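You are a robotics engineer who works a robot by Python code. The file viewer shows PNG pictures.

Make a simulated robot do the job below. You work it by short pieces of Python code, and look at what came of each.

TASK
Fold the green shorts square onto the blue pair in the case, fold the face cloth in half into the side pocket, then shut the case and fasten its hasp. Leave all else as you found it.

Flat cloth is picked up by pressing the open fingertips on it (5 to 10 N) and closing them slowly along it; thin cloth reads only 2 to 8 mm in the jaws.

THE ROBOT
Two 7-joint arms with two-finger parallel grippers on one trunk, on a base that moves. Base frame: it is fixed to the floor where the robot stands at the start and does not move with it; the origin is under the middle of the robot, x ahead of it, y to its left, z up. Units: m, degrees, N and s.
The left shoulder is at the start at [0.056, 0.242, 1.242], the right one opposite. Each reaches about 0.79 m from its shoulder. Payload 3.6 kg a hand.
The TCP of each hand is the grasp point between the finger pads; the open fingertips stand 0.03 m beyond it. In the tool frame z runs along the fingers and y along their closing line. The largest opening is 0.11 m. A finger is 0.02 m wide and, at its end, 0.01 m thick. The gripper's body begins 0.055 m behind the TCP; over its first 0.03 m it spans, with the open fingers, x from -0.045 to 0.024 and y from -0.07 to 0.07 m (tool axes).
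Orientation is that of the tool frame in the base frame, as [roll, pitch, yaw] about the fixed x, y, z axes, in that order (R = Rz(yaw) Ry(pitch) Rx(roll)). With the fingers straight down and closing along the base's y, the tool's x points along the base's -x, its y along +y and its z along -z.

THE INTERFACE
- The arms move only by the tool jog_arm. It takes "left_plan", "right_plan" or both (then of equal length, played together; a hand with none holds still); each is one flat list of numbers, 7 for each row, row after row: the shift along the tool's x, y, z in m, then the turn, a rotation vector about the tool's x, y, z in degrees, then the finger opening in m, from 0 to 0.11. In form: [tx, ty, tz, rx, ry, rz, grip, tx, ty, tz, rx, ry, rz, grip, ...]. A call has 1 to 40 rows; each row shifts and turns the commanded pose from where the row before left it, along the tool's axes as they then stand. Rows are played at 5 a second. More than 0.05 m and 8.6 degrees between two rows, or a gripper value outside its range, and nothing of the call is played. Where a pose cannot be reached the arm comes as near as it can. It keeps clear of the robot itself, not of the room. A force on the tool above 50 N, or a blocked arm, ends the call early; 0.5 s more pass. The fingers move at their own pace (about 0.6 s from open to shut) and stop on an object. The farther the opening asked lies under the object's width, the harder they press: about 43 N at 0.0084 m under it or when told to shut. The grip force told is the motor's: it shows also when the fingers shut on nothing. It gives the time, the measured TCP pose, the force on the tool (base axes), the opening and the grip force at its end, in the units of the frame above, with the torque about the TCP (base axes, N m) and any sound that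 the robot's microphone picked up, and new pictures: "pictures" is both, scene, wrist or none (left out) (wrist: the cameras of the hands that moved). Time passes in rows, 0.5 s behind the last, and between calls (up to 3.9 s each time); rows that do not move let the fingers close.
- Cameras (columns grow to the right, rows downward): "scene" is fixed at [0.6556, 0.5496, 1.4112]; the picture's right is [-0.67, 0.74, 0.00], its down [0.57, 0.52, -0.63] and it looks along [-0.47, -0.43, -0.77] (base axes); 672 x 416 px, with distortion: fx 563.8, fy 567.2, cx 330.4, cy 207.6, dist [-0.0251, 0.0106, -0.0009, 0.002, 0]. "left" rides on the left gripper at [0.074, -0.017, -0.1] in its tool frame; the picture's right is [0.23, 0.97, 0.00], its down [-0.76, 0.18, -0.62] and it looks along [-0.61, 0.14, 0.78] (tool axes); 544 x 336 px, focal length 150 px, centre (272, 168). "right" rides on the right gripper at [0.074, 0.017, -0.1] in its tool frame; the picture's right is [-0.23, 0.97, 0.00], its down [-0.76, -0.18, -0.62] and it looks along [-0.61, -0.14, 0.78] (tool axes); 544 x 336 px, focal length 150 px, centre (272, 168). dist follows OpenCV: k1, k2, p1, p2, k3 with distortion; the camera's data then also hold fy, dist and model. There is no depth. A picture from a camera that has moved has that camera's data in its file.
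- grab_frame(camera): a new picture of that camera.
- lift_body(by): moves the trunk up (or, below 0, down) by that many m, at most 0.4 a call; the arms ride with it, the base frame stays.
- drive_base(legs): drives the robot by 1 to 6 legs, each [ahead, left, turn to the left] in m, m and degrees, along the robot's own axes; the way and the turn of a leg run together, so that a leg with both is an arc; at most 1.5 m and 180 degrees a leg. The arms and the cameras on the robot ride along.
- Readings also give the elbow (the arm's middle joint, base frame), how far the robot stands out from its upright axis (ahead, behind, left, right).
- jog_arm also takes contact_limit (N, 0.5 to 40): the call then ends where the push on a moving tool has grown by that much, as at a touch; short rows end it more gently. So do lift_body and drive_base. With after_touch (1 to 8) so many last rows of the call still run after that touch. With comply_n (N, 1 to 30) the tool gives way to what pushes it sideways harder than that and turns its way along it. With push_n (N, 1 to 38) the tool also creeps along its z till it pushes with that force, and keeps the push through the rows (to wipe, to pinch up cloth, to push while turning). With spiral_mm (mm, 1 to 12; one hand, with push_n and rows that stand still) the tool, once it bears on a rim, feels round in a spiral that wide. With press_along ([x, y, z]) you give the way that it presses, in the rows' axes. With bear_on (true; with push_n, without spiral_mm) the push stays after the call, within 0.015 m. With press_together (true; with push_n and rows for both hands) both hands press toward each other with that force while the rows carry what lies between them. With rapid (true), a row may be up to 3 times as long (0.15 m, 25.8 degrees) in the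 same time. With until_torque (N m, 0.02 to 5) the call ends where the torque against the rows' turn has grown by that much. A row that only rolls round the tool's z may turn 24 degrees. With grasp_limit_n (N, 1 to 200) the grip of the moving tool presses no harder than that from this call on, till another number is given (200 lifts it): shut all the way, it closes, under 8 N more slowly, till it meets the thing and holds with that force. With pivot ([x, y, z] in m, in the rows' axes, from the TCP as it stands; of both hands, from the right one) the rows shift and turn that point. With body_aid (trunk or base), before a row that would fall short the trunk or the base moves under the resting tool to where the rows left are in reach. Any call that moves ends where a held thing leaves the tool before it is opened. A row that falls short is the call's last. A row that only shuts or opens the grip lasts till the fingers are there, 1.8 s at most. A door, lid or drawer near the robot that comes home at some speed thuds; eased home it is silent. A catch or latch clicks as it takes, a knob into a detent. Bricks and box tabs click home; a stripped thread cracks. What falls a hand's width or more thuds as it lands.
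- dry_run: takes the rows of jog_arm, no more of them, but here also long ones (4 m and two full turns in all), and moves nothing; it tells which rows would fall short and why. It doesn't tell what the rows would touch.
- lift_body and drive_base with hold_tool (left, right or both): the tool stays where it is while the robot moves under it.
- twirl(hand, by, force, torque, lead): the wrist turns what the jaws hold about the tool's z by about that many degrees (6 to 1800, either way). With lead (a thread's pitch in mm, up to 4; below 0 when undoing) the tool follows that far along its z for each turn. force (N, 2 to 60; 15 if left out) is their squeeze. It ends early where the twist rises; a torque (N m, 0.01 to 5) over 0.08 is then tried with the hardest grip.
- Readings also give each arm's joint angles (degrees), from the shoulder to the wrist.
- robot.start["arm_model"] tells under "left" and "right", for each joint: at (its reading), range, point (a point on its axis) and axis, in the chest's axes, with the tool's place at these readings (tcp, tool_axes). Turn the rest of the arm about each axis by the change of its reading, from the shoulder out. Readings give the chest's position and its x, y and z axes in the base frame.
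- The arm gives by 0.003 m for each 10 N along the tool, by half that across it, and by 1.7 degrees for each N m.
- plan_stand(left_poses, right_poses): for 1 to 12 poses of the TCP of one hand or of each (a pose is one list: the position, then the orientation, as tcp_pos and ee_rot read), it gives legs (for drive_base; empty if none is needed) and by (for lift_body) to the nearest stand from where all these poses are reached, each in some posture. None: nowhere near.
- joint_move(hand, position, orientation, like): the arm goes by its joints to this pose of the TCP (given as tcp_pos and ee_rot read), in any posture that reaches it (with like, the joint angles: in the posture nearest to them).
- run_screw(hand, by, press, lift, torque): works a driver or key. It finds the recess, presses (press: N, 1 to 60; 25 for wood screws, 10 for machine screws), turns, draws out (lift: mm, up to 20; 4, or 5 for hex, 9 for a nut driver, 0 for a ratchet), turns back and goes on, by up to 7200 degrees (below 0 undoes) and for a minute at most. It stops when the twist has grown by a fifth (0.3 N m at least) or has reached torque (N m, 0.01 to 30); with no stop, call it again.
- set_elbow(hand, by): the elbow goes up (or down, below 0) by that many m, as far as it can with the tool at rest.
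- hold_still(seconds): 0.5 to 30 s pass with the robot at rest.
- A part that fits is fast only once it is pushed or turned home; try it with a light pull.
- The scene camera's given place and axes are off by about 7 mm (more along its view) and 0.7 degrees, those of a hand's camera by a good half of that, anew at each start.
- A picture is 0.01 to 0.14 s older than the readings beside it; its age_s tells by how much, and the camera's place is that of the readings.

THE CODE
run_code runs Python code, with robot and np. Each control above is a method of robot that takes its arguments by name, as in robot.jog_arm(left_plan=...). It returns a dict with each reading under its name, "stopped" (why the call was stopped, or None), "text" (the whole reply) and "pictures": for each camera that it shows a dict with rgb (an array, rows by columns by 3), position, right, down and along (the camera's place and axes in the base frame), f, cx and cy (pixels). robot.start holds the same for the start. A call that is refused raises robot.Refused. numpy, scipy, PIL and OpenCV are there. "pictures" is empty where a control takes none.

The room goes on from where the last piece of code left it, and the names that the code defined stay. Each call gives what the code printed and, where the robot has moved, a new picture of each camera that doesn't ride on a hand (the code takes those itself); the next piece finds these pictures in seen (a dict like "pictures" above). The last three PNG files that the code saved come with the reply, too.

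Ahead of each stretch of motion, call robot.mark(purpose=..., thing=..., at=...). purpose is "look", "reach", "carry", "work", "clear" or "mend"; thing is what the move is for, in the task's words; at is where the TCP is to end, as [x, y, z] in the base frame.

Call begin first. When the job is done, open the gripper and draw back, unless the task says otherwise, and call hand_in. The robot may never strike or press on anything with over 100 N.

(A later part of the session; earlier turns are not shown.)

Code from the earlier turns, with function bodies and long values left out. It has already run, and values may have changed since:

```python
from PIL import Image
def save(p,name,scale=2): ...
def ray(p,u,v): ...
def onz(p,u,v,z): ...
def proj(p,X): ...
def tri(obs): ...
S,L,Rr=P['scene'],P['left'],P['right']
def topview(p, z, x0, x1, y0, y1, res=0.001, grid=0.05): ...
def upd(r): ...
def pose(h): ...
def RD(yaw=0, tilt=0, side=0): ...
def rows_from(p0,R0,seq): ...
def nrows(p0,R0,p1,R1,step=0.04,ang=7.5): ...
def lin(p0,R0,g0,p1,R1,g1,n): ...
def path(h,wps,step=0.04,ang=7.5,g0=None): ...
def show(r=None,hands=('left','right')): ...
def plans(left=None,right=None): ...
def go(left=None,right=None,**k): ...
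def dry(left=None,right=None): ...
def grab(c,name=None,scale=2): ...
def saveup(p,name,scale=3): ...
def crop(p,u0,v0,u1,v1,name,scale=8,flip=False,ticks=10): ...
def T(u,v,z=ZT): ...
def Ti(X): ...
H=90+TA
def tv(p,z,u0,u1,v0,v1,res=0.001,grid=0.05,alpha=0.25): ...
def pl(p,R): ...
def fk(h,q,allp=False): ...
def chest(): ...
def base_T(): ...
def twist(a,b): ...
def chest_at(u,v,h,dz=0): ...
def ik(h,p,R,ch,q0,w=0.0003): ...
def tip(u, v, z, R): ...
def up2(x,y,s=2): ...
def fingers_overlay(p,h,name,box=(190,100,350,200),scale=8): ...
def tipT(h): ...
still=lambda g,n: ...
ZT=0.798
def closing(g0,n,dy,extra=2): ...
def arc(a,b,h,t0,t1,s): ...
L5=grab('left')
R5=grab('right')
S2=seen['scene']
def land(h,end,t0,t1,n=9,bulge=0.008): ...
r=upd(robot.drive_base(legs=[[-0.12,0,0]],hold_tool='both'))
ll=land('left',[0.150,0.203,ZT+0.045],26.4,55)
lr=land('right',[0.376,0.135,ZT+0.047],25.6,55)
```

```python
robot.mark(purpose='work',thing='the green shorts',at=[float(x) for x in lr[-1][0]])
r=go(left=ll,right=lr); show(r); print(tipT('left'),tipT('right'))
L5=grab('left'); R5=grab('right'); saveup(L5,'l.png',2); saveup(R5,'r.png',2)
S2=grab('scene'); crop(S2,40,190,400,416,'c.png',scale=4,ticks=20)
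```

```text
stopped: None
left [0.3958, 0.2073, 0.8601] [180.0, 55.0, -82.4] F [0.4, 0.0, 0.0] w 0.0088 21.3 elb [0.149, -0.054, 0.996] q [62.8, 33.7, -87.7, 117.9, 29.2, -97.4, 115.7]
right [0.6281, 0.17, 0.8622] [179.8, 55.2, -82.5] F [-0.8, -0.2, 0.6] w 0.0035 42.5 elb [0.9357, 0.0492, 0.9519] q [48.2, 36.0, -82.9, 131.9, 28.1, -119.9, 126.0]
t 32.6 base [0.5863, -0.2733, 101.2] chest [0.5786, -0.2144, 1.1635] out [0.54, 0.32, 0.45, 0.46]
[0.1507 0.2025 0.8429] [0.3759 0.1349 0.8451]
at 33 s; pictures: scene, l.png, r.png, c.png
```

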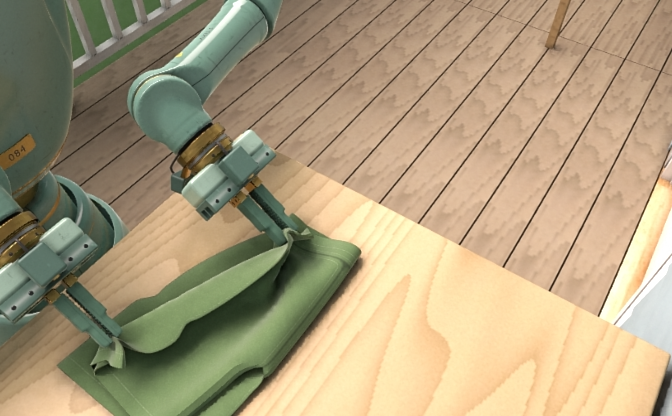

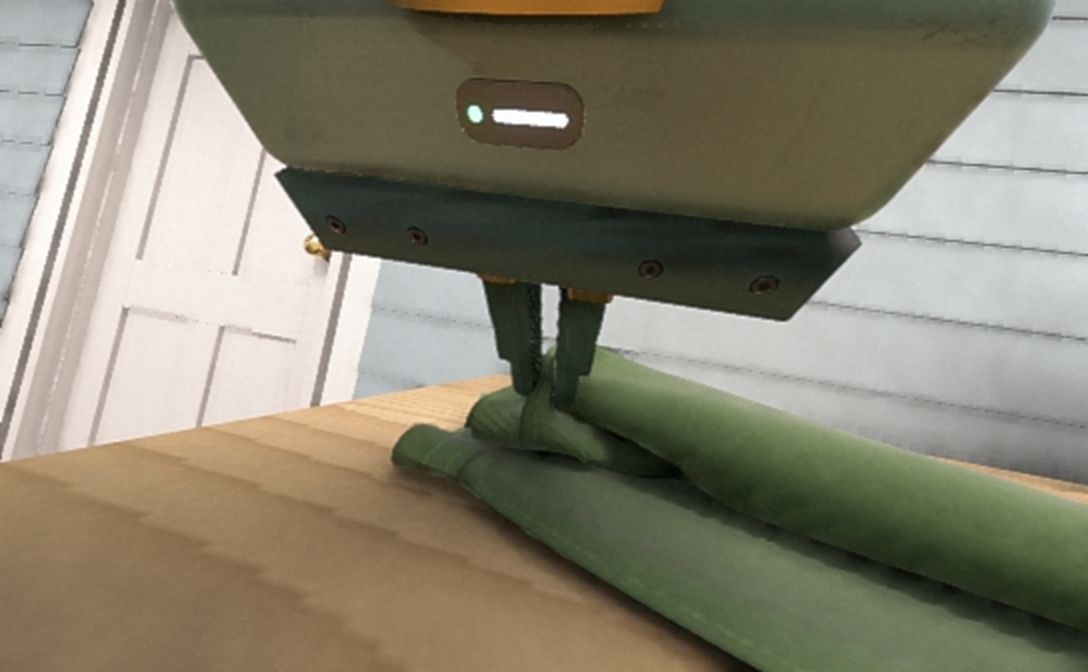

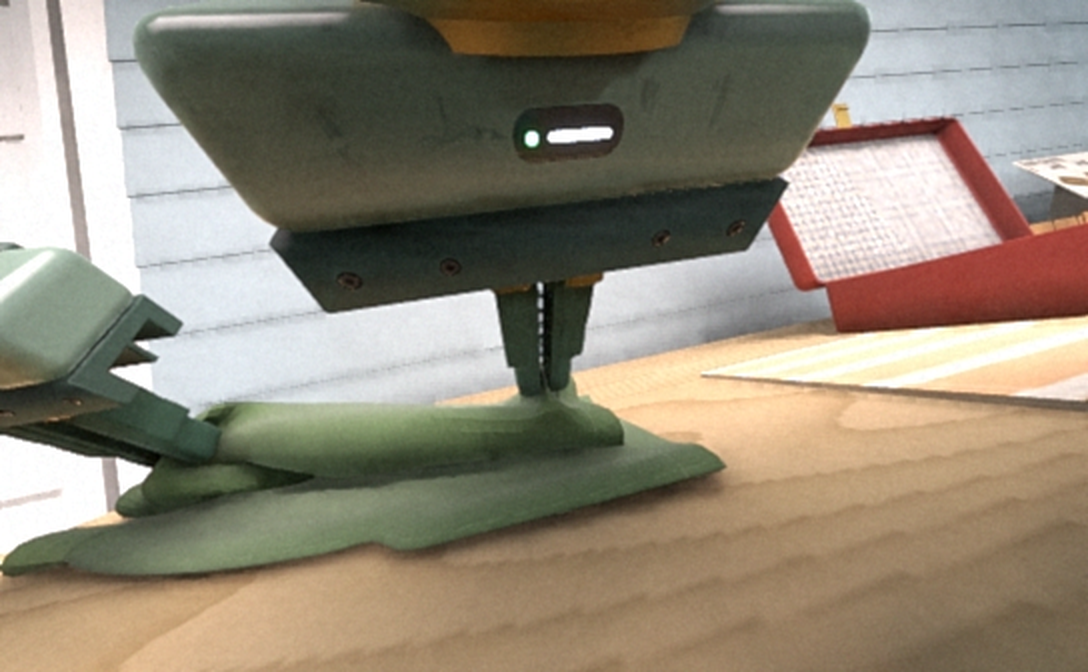

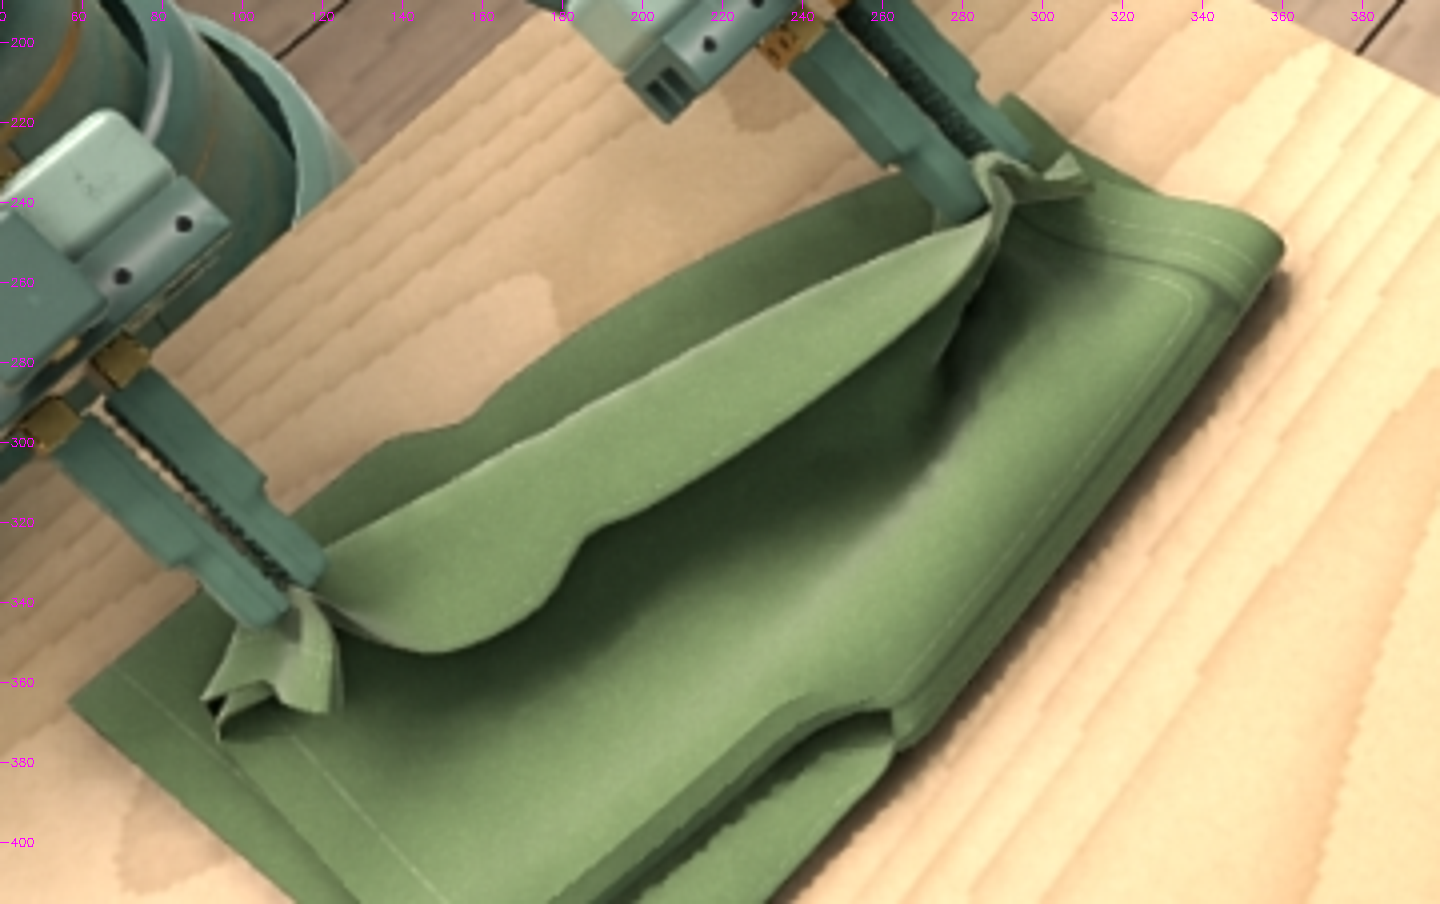

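```python
R55=RD(H,55)
l1=tip(0.140,0.208,ZT+0.045,R55); r1=tip(0.386,0.142,ZT+0.047,R55)
l2=tip(0.135,0.150,ZT+0.075,R55); r2=tip(0.392,0.085,ZT+0.075,R55)
l3=tip(0.10,0.13,ZT+0.20,RD(H,15)); r3=tip(0.42,0.11,ZT+0.20,RD(H,15))
sl=path('left',[(l1,R55,0.035,3),(l2,R55,0.045,3),(l3,RD(H,15),0.08,6)],g0=0.008)
sr=path('right',[(r1,R55,0.035,3),(r2,R55,0.045,3),(r3,RD(H,15),0.08,6)],g0=0.008)
d=dry(left=sl,right=sr)
if 'every row' in d['text']:
    robot.mark(purpose='clear',thing='the green shorts',at=[float(x) for x in r3])
    r=go(left=sl,right=sr); show(r)
L5=grab('left'); R5=grab('right'); saveup(L5,'l.png',2); saveup(R5,'r.png',2)
S2=grab('scene'); crop(S2,40,190,400,416,'c.png',scale=4,ticks=20)
```

```text
right hand would fall short: row 7, 8, 9, 10, 11, 12 (row 7: joint 4 at its end (1 is at the shoulder); short by 0.022 m and 6.0 degrees; another posture of the arm reaches the last pose; with body_aid the robot looks for a place from which the rows are in reach)
at 33 s; pictures: scene, l.png, r.png, c.png
```

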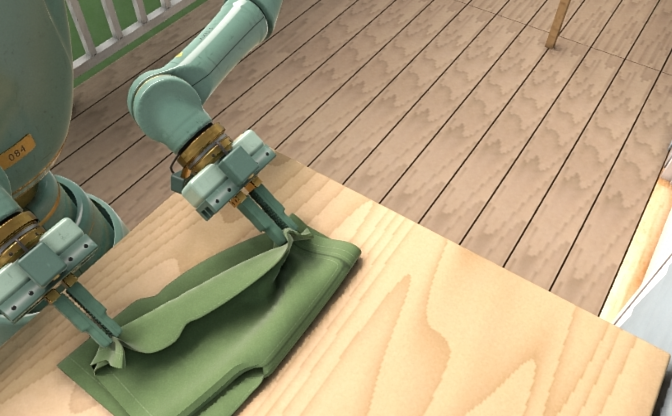

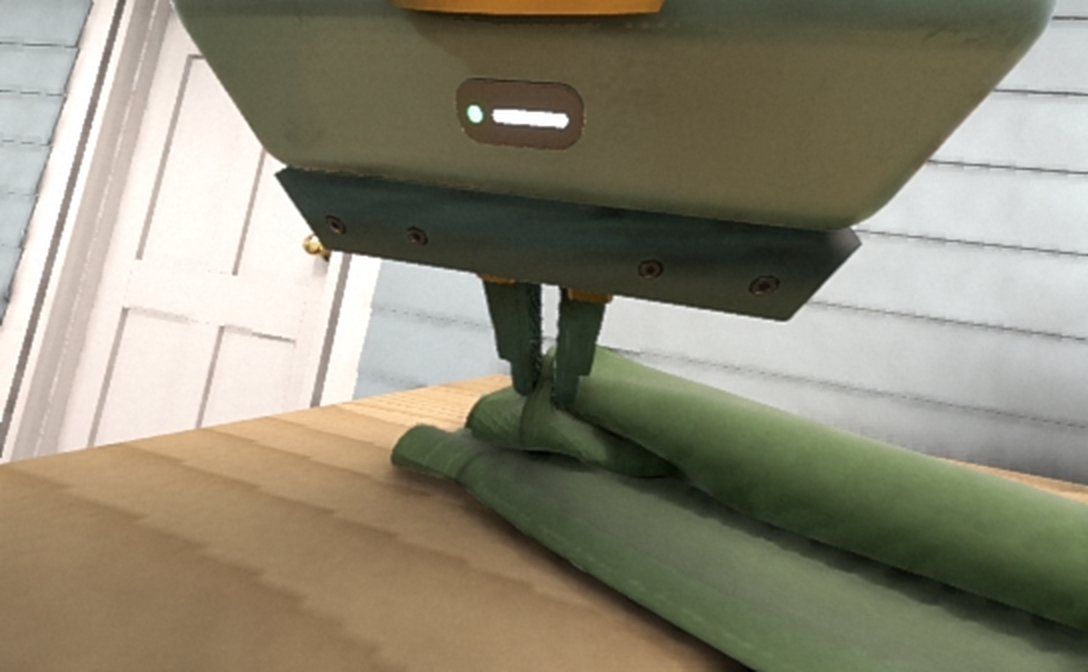

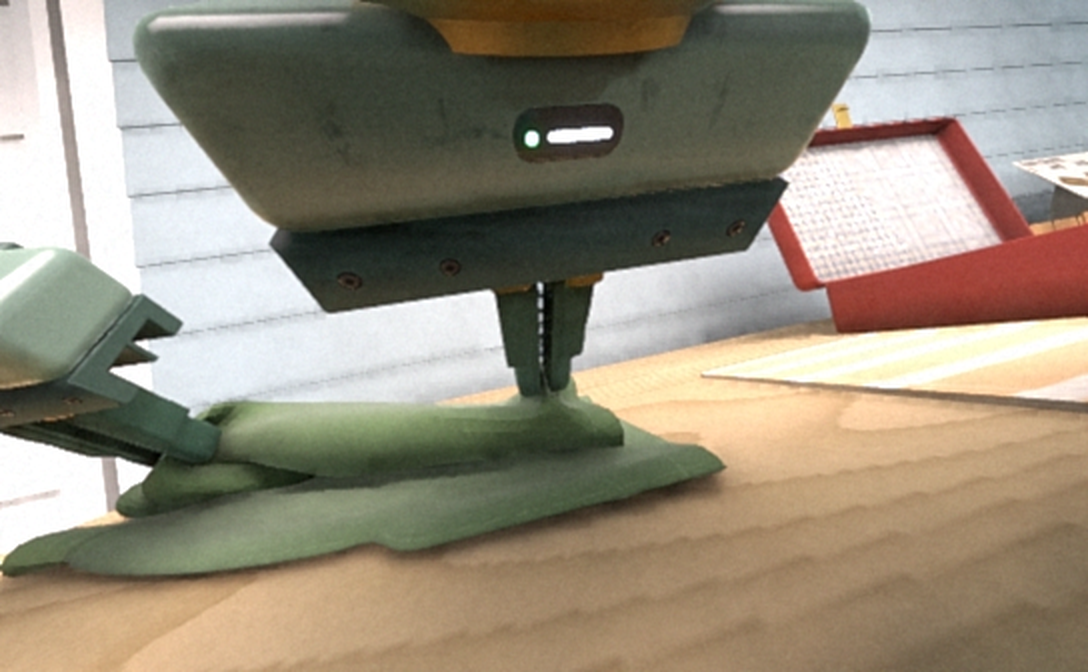

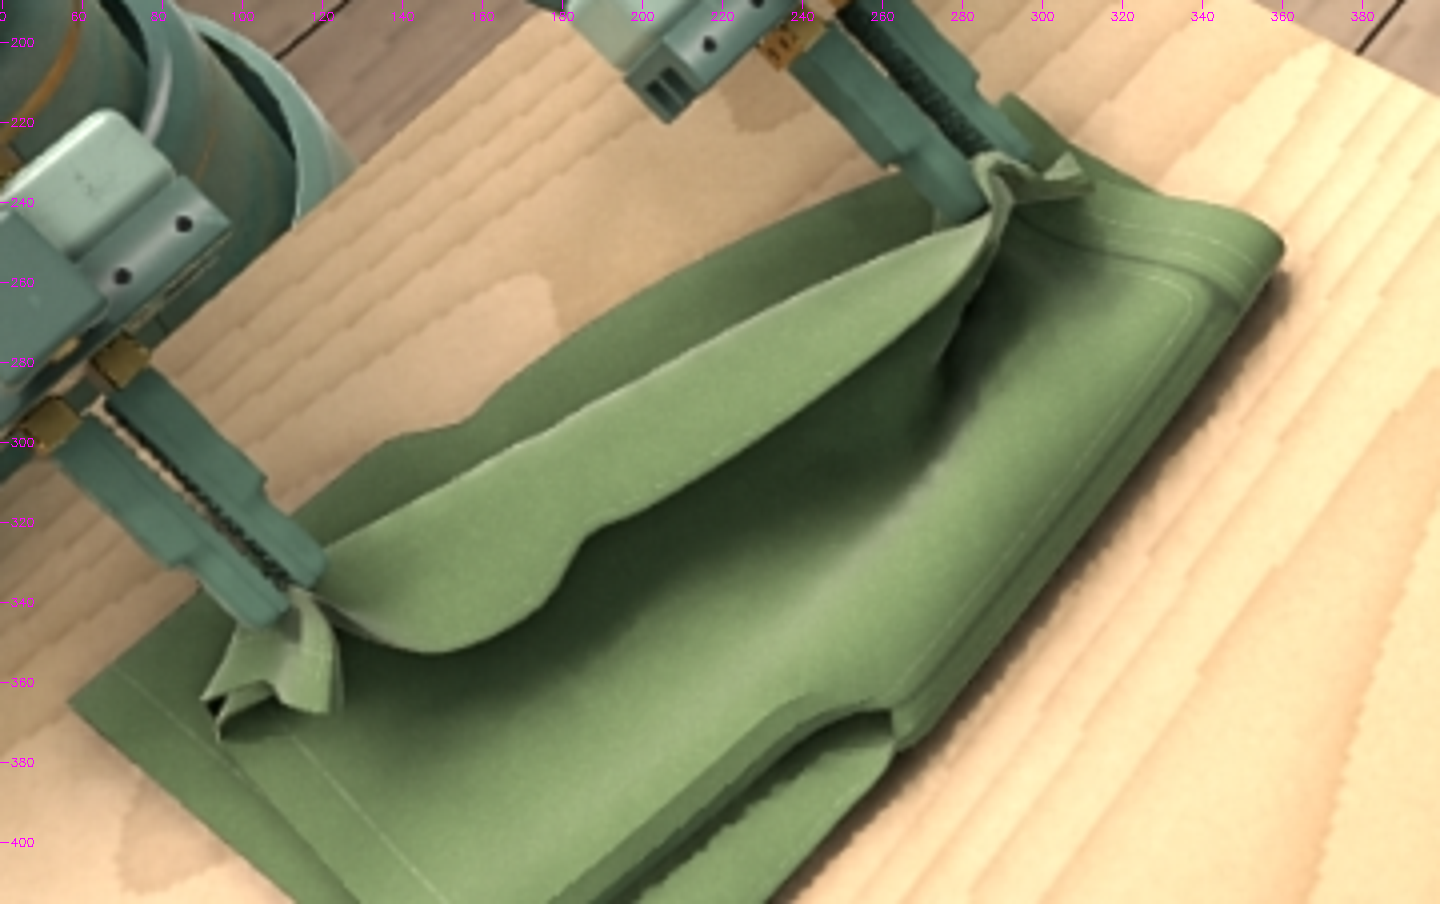

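```python
l1=tip(0.140,0.210,ZT+0.045,R55); r1=tip(0.386,0.146,ZT+0.047,R55)
l2=tip(0.135,0.150,ZT+0.07,RD(H,38)); r2=tip(0.392,0.090,ZT+0.07,RD(H,38))
l3=tip(0.10,0.12,ZT+0.17,RD(H,5)); r3=tip(0.40,0.11,ZT+0.17,RD(H,5))
sl=path('left',[(l1,R55,0.035,3),(l2,RD(H,38),0.045,3),(l3,RD(H,5),0.08,5)],g0=0.008)
sr=path('right',[(r1,R55,0.035,3),(r2,RD(H,38),0.045,3),(r3,RD(H,5),0.08,5)],g0=0.008)
d=dry(left=sl,right=sr)
if 'every row' in d['text']:
    robot.mark(purpose='clear',thing='the green shorts',at=[float(x) for x in r3])
    r=go(left=sl,right=sr); show(r)
    L5=grab('left'); R5=grab('right'); saveup(L5,'l.png',2); saveup(R5,'r.png',2)
    S2=grab('scene'); crop(S2,40,190,400,416,'c.png',scale=4,ticks=20)
```

```text
every row is in reach
stopped: None
left [0.3532, 0.1405, 0.9981] [-179.8, 5.0, -82.2] F [0.1, 0.0, -0.1] w 0.0798 0.1 elb [0.1118, -0.0259, 1.136] q [92.9, 40.1, -76.5, 116.2, 126.7, -122.3, 113.5]
right [0.6518, 0.1705, 0.998] [-180.0, 4.7, -82.2] F [-0.1, 0.1, -0.2] w 0.0794 0.0 elb [0.929, 0.1361, 1.1] q [84.0, 37.8, -66.4, 121.9, 133.7, -137.6, 135.0]
t 35.5 base [0.5863, -0.2733, 101.2] chest [0.5783, -0.2143, 1.163] out [0.5, 0.32, 0.49, 0.48]
at 35 s; pictures: scene, l.png, r.png, c.png
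```

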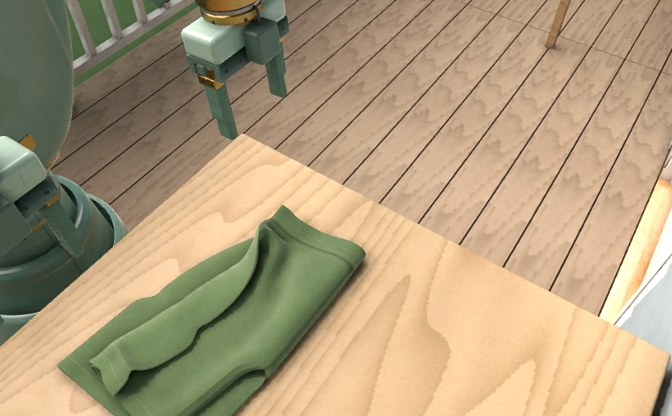

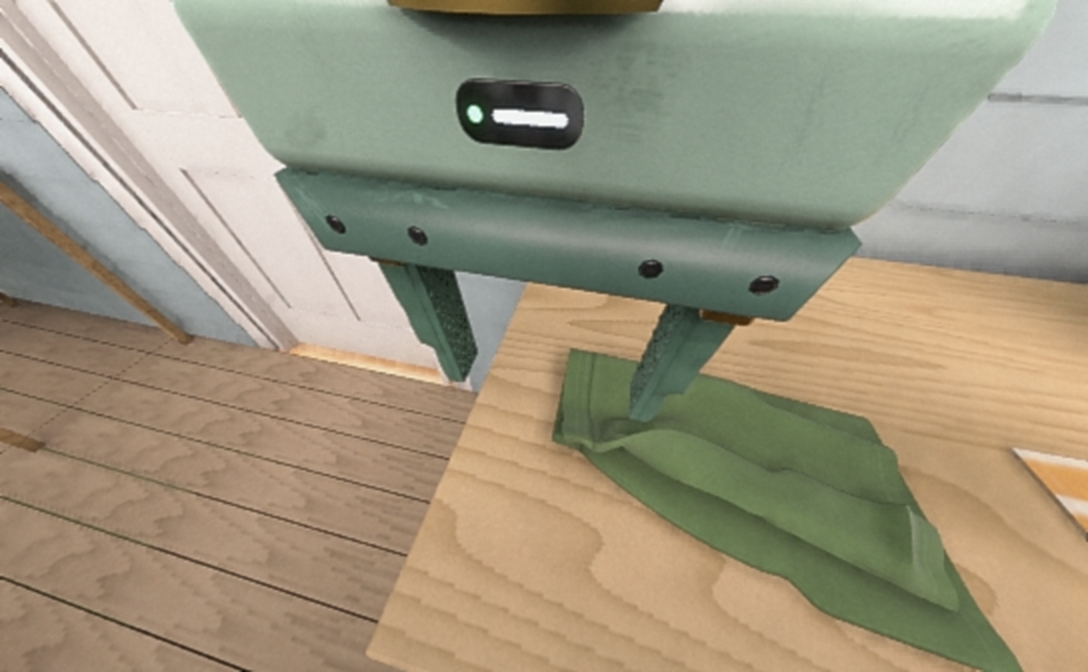

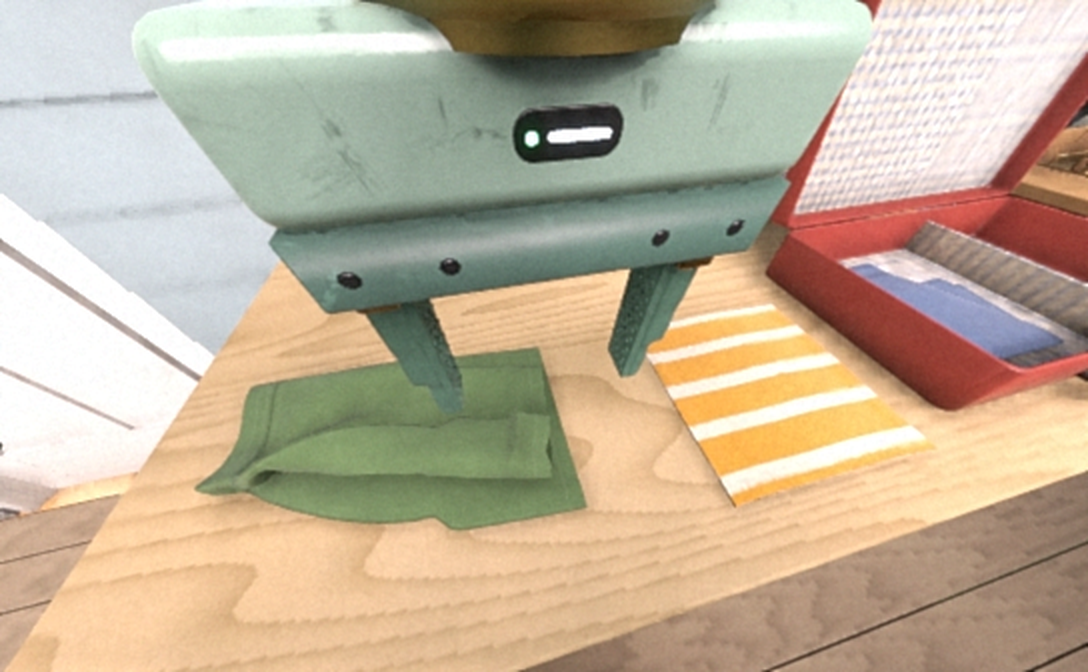

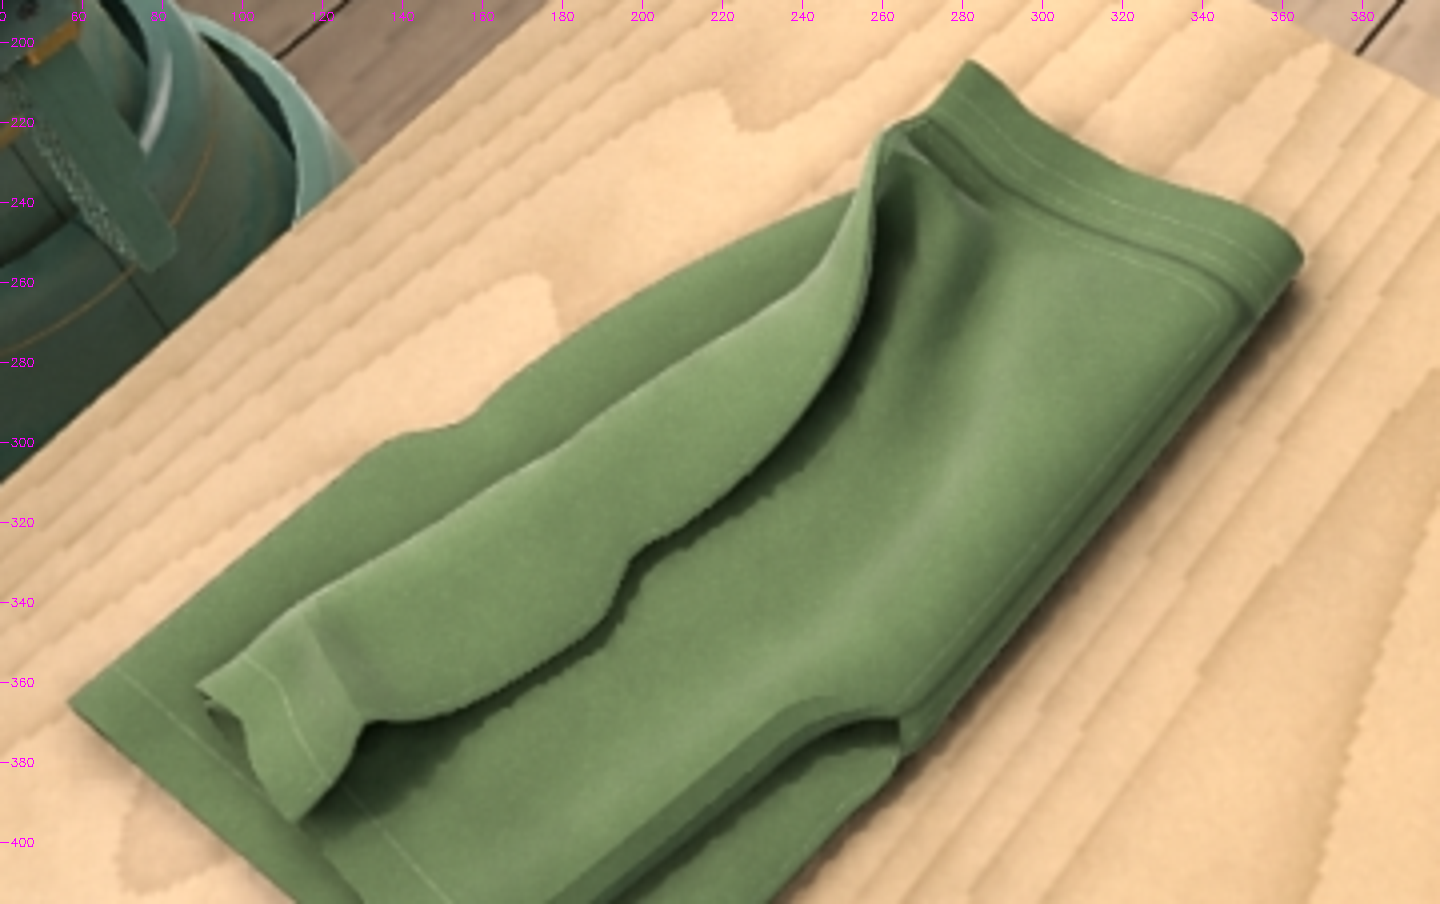

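```python
def triT(obs):
    X,e=tri(obs); return Ti(X),e
print('flap corner',triT([(L5,*up2(909,506)),(R5,*up2(549,414))]),triT([(S2,113.5,394),(L5,*up2(909,506)),(R5,*up2(549,414))]))
print('lower hem corner',triT([(S2,56.5,365),(R5,*up2(586,507))]))
print('waist corner',triT([(L5,*up2(553,440)),(R5,*up2(196,487))]),triT([(S2,281.5,204),(L5,*up2(553,440)),(R5,*up2(196,487))]))
print('inner hem low',triT([(L5,*up2(866,418)),(R5,*up2(539,348))]))
print('cloth corner',triT([(L5,*up2(1014,449)),(R5,*up2(648,354))]))
Image.fromarray(np.hstack([tv(p,ZT+0.022,0.05,0.5,0.0,0.35,0.0009) for p in (L5,R5,S2)])).save('top.png')
crop(R5,240,60,455,175,'r.png',scale=7,flip=True)
crop(L5,30,0,280,175,'l.png',scale=6,flip=True)
```

```text
flap corner (array([0.4193, 0.1784, 0.804 ]), [0.0015, 0.0015]) (array([0.4061, 0.1675, 0.8237]), [0.0071, 0.0063, 0.0107])
lower hem corner (array([0.42  , 0.0826, 0.8204]), [0.0068, 0.0068])
waist corner (array([0.1045, 0.166 , 0.8172]), [0.007, 0.007]) (array([0.1045, 0.1603, 0.8297]), [0.0097, 0.0069, 0.0117])
inner hem low (array([0.4291, 0.2712, 0.8009]), [0.0002, 0.0002])
cloth corner (array([0.571 , 0.2586, 0.787 ]), [0.0163, 0.0163])
at 35 s; pictures: top.png, r.png, l.png
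```

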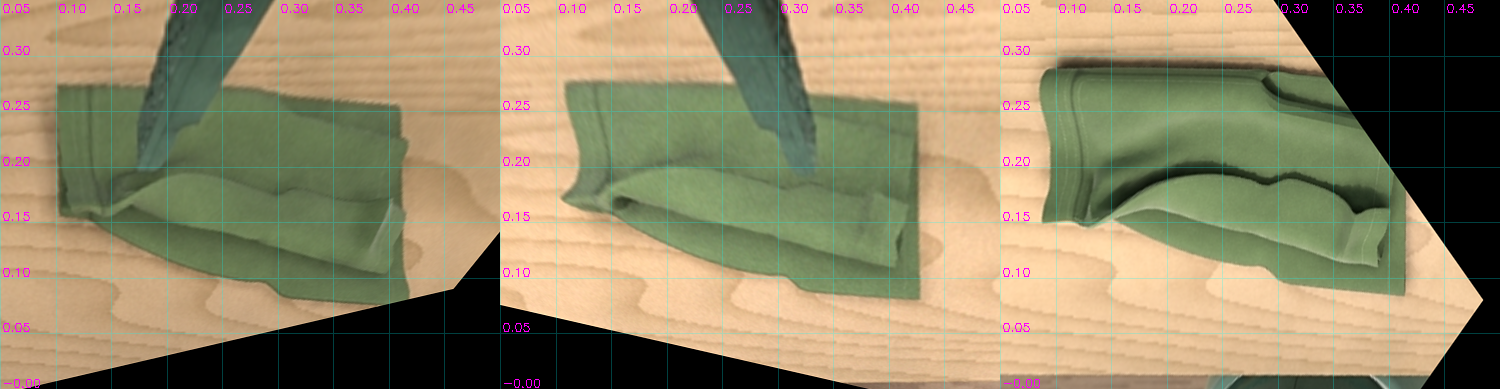

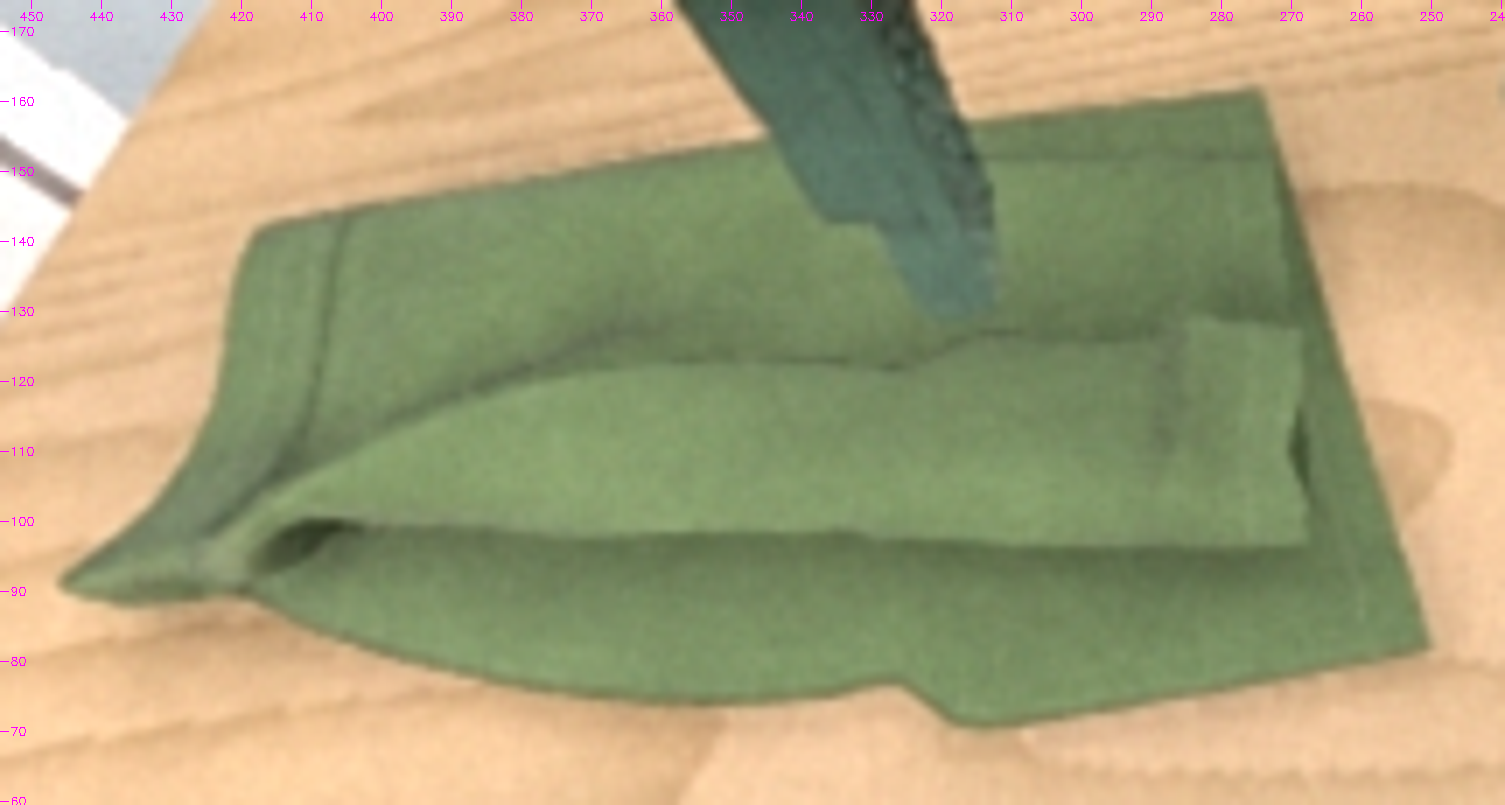

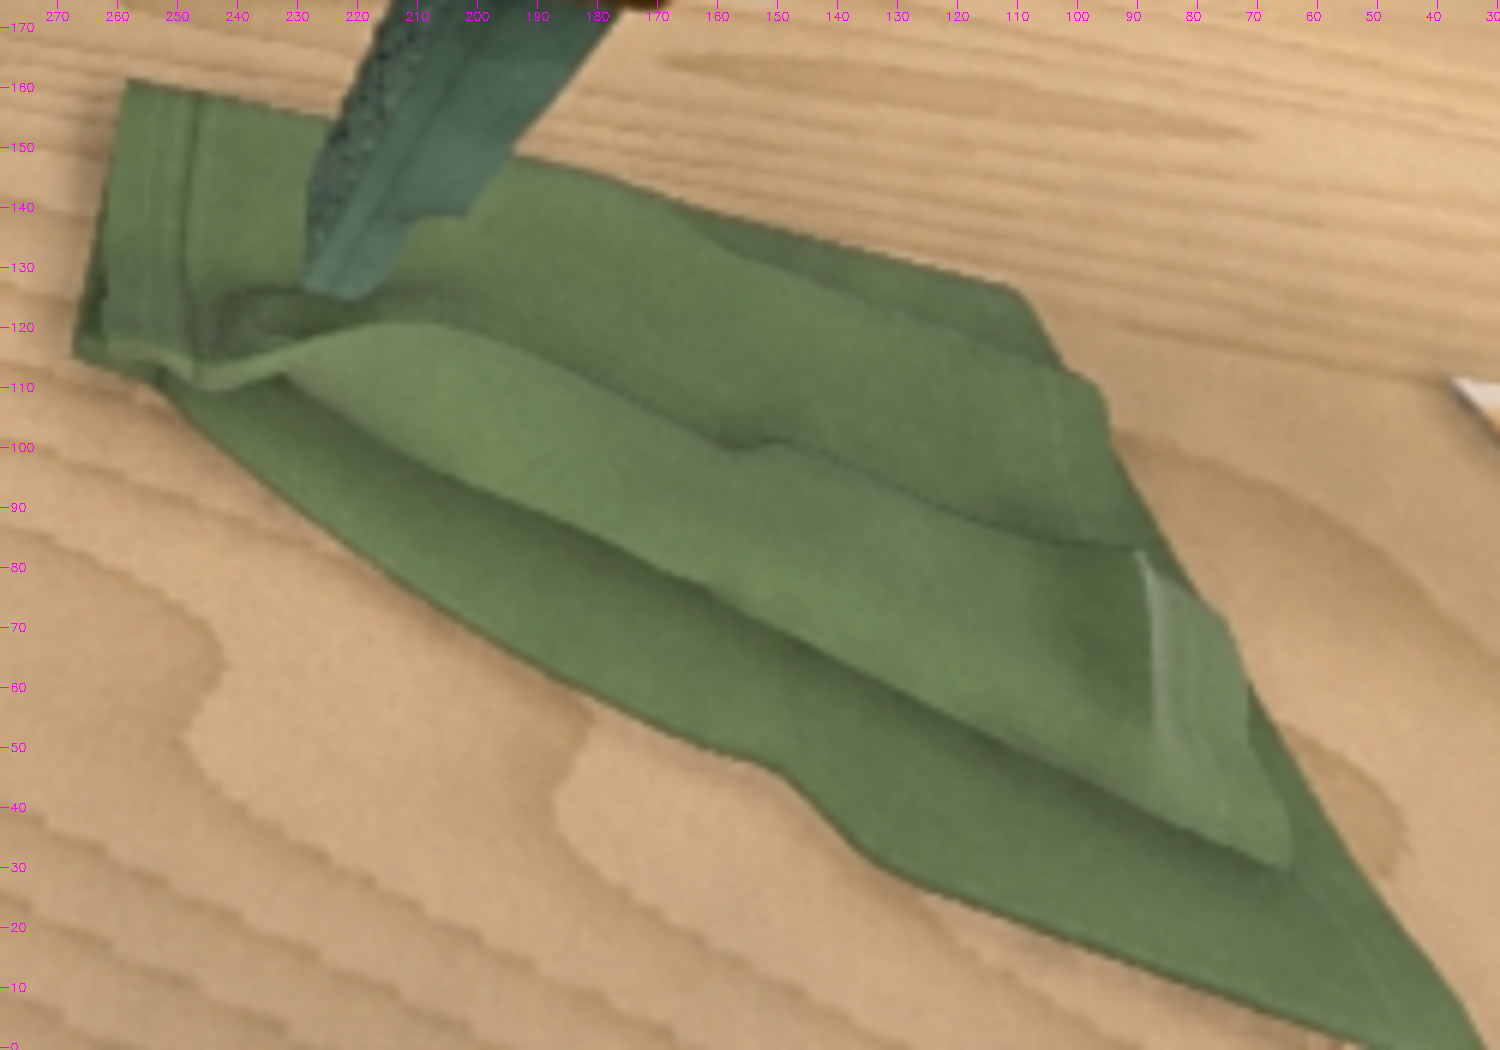

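```python
CORR={'left':(0.0028,0.0018,0.0015),'right':(-0.0004,-0.002,-0.0015)}
def cor(p,h):
    if p.get('cor'): return p
    q=dict(p); a,b,c=CORR[h]; q['position']=np.array(p['position'])+a*np.array(p['right'])+b*np.array(p['down'])+c*np.array(p['along']); q['cor']=True; return q
_grab=grab
def grab(c,name=None,scale=2):
    p=_grab(c,name,scale); return cor(p,c) if c!='scene' else p
L5=cor(L5,'left'); R5=cor(R5,'right')
print('crest edge',triT([(L5,89.5,83),(R5,284.5,129)]))
print('corner',triT([(L5,75,71),(R5,268.5,127.5)]))
print('nose end',triT([(L5,64.5,30),(R5,268,97)]))
print('notch',triT([(L5,156,99.5),(R5,326,121.5)]))
print('upper inner hem',triT([(L5,97,110),(R5,272.5,152)]))
print('lower inner hem',triT([(L5,110,126.5),(R5,274.5,162)]))
print('lower notch',triT([(L5,150,47),(R5,326,77)]))
print('lower outer hem',Ti(onz(R5,250,82,0.802)))
```

```text
crest edge (array([0.3869, 0.1679, 0.8318]), [0.0004, 0.0004])
corner (array([0.4178, 0.1636, 0.8158]), [0.0016, 0.0016])
nose end (array([0.4053, 0.1099, 0.8096]), [0.0007, 0.0007])
notch (array([0.3036, 0.1813, 0.812 ]), [0.0002, 0.0002])
upper inner hem (array([0.4246, 0.2316, 0.8097]), [0.0002, 0.0002])
lower inner hem (array([0.4284, 0.2735, 0.7988]), [0.0008, 0.0008])
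lower notch (array([0.3004, 0.1055, 0.7958]), [0.0006, 0.0006])
lower outer hem [0.4301 0.0821 0.802 ]
at 35 s; pictures: none, as the robot has not moved
```

```python
ZT=0.796
Rg=RD(H,-40)
pre=tip(0.390,0.178,0.858,Rg); gp=tip(0.390,0.148,0.8205,Rg)
s1=path('right',[(pre,Rg,0.05,7)])
full=path('right',[(pre,Rg,0.05,7),(gp,Rg,0.05,3),(tip(0.39,0.22,0.95,RD(H,20)),RD(H,20),0,9),(tip(0.40,0.12,0.84,RD(H,58)),RD(H,58),0,8)])
d=dry(right=full)
if 'every row' in d['text']:
    robot.mark(purpose='mend',thing='the green shorts',at=[float(x) for x in gp])
    r=go(right=s1); show(r,('right',)); print(tipT('right'))
    L6=grab('left'); R6=grab('right'); crop(R6,180,70,380,200,'r.png',scale=7,flip=True); crop(L6,30,0,280,175,'l.png',scale=5,flip=True)
```

```text
every row is in reach
stopped: None
right [0.6306, 0.2583, 0.8806] [179.9, -40.3, -82.5] F [0.1, 0.1, 0.4] w 0.0504 0.0 elb [0.7871, 0.1519, 1.078] q [83.6, 11.5, -82.8, 42.9, 162.6, -150.4, 100.8]
t 37.4 base [0.5863, -0.2733, 101.2] chest [0.5785, -0.2143, 1.1638] out [0.69, 0.32, 0.49, 0.34]
[0.3901 0.178  0.8577]
at 37 s; pictures: scene, r.png, l.png
```

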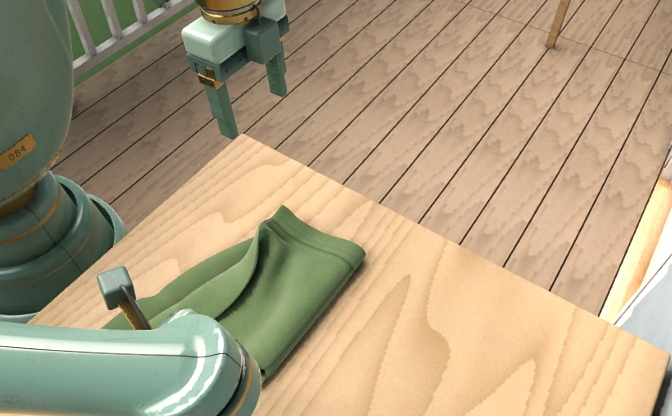

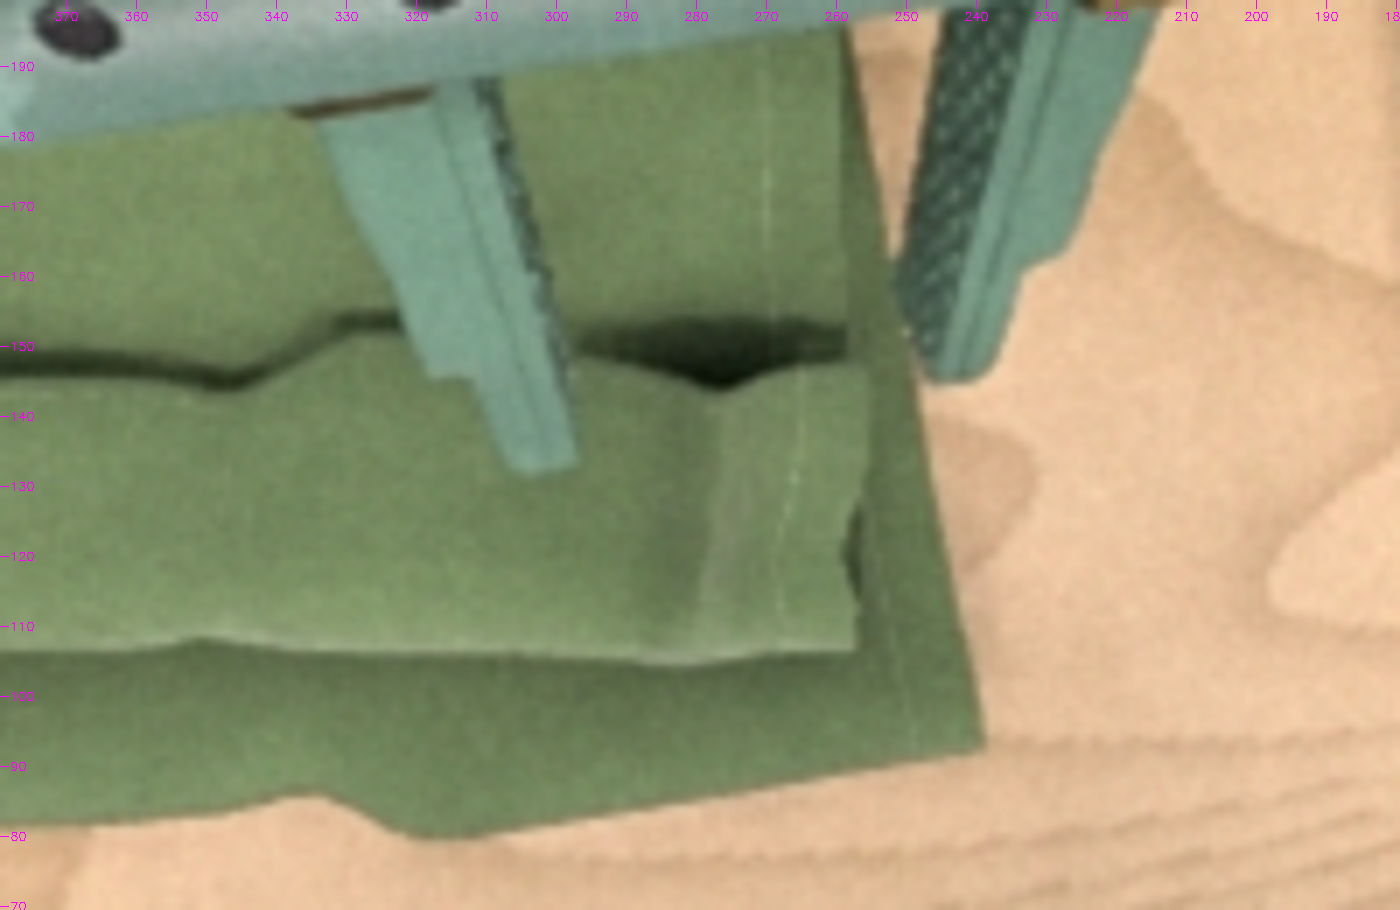

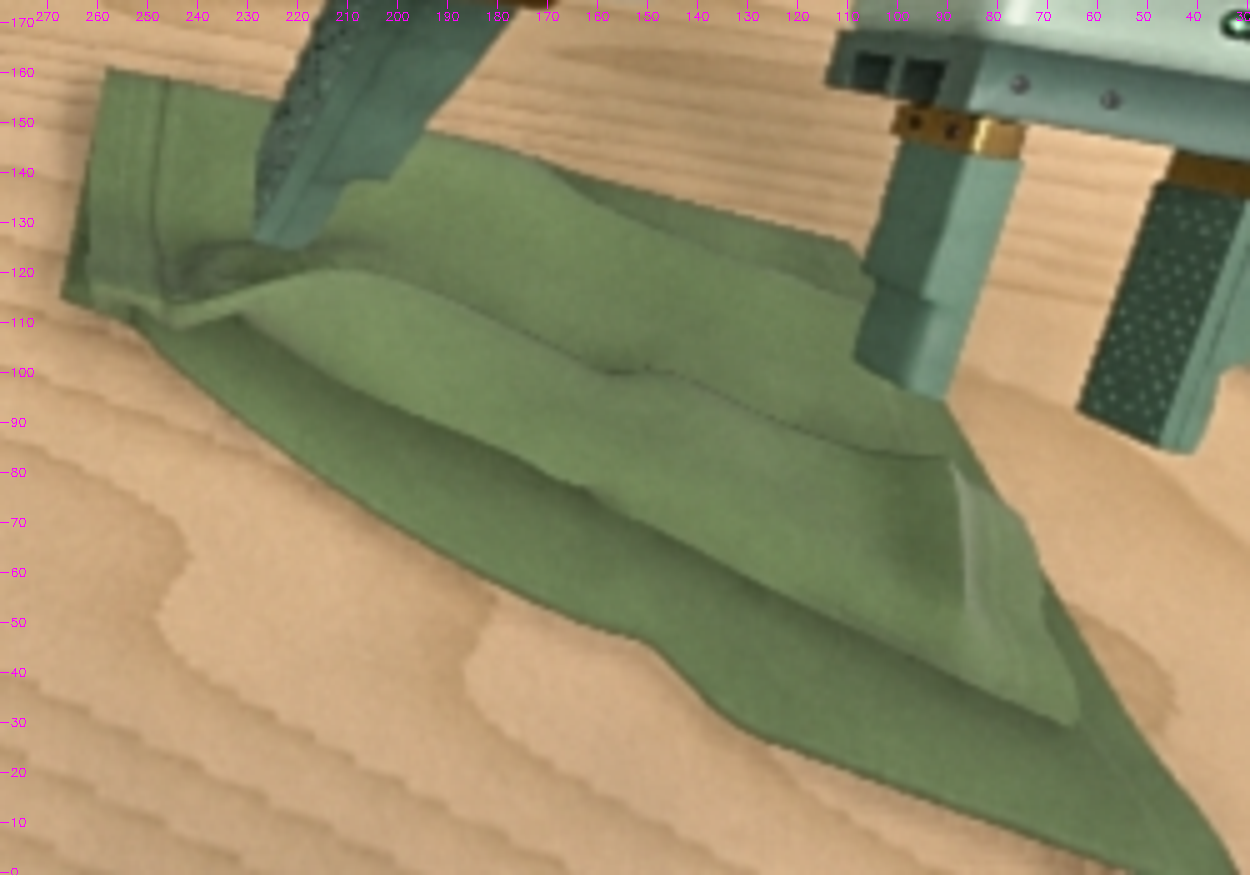

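```python
print('crest edge',triT([(L5,89.5,83),(R5,284.5,129),(R6,276.5,144)]))
print('corner',triT([(L5,75,71),(R5,268.5,127.5),(R6,256,146.5)]))
print('notch',triT([(L5,156,99.5),(R5,326,121.5),(R6,346,143.5)]))
print('lower hem',triT([(R5,250,82),(R6,238.5,92.5)]))
gp=tip(0.391,0.151,0.8205,Rg)
robot.mark(purpose='mend',thing='the green shorts',at=[float(x) for x in gp])
s=path('right',[(gp,Rg,0.052,3),(gp,Rg,0.0,5),(gp,Rg,0.0,1)])
r=go(right=s); show(r,('right',)); print(tipT('right'))
L6=grab('left'); R7=grab('right'); crop(R7,180,70,380,200,'r.png',scale=6,flip=True); crop(L6,30,0,280,175,'l.png',scale=5,flip=True)
```

```text
crest edge (array([0.3878, 0.1687, 0.8306]), [0.0004, 0.001, 0.0007])
corner (array([0.4173, 0.1637, 0.8158]), [0.0017, 0.0017, 0.0007])
notch (array([0.3043, 0.1821, 0.8107]), [0.0004, 0.001, 0.0009])
lower hem (array([0.4298, 0.0813, 0.8059]), [0.0003, 0.0003])
stopped: None
right [0.6351, 0.2321, 0.8442] [-179.7, -39.5, -82.7] F [-0.2, 0.6, 0.5] w 0.0038 11.0 elb [0.8121, 0.144, 1.0489] q [77.5, 15.8, -79.8, 53.4, 152.7, -142.7, 99.6]
t 45.2 base [0.5863, -0.2733, 101.2] chest [0.5784, -0.2142, 1.1638] out [0.66, 0.32, 0.49, 0.37]
[0.3912 0.1518 0.8211]
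at 45 s; pictures: scene, r.png, l.png
```

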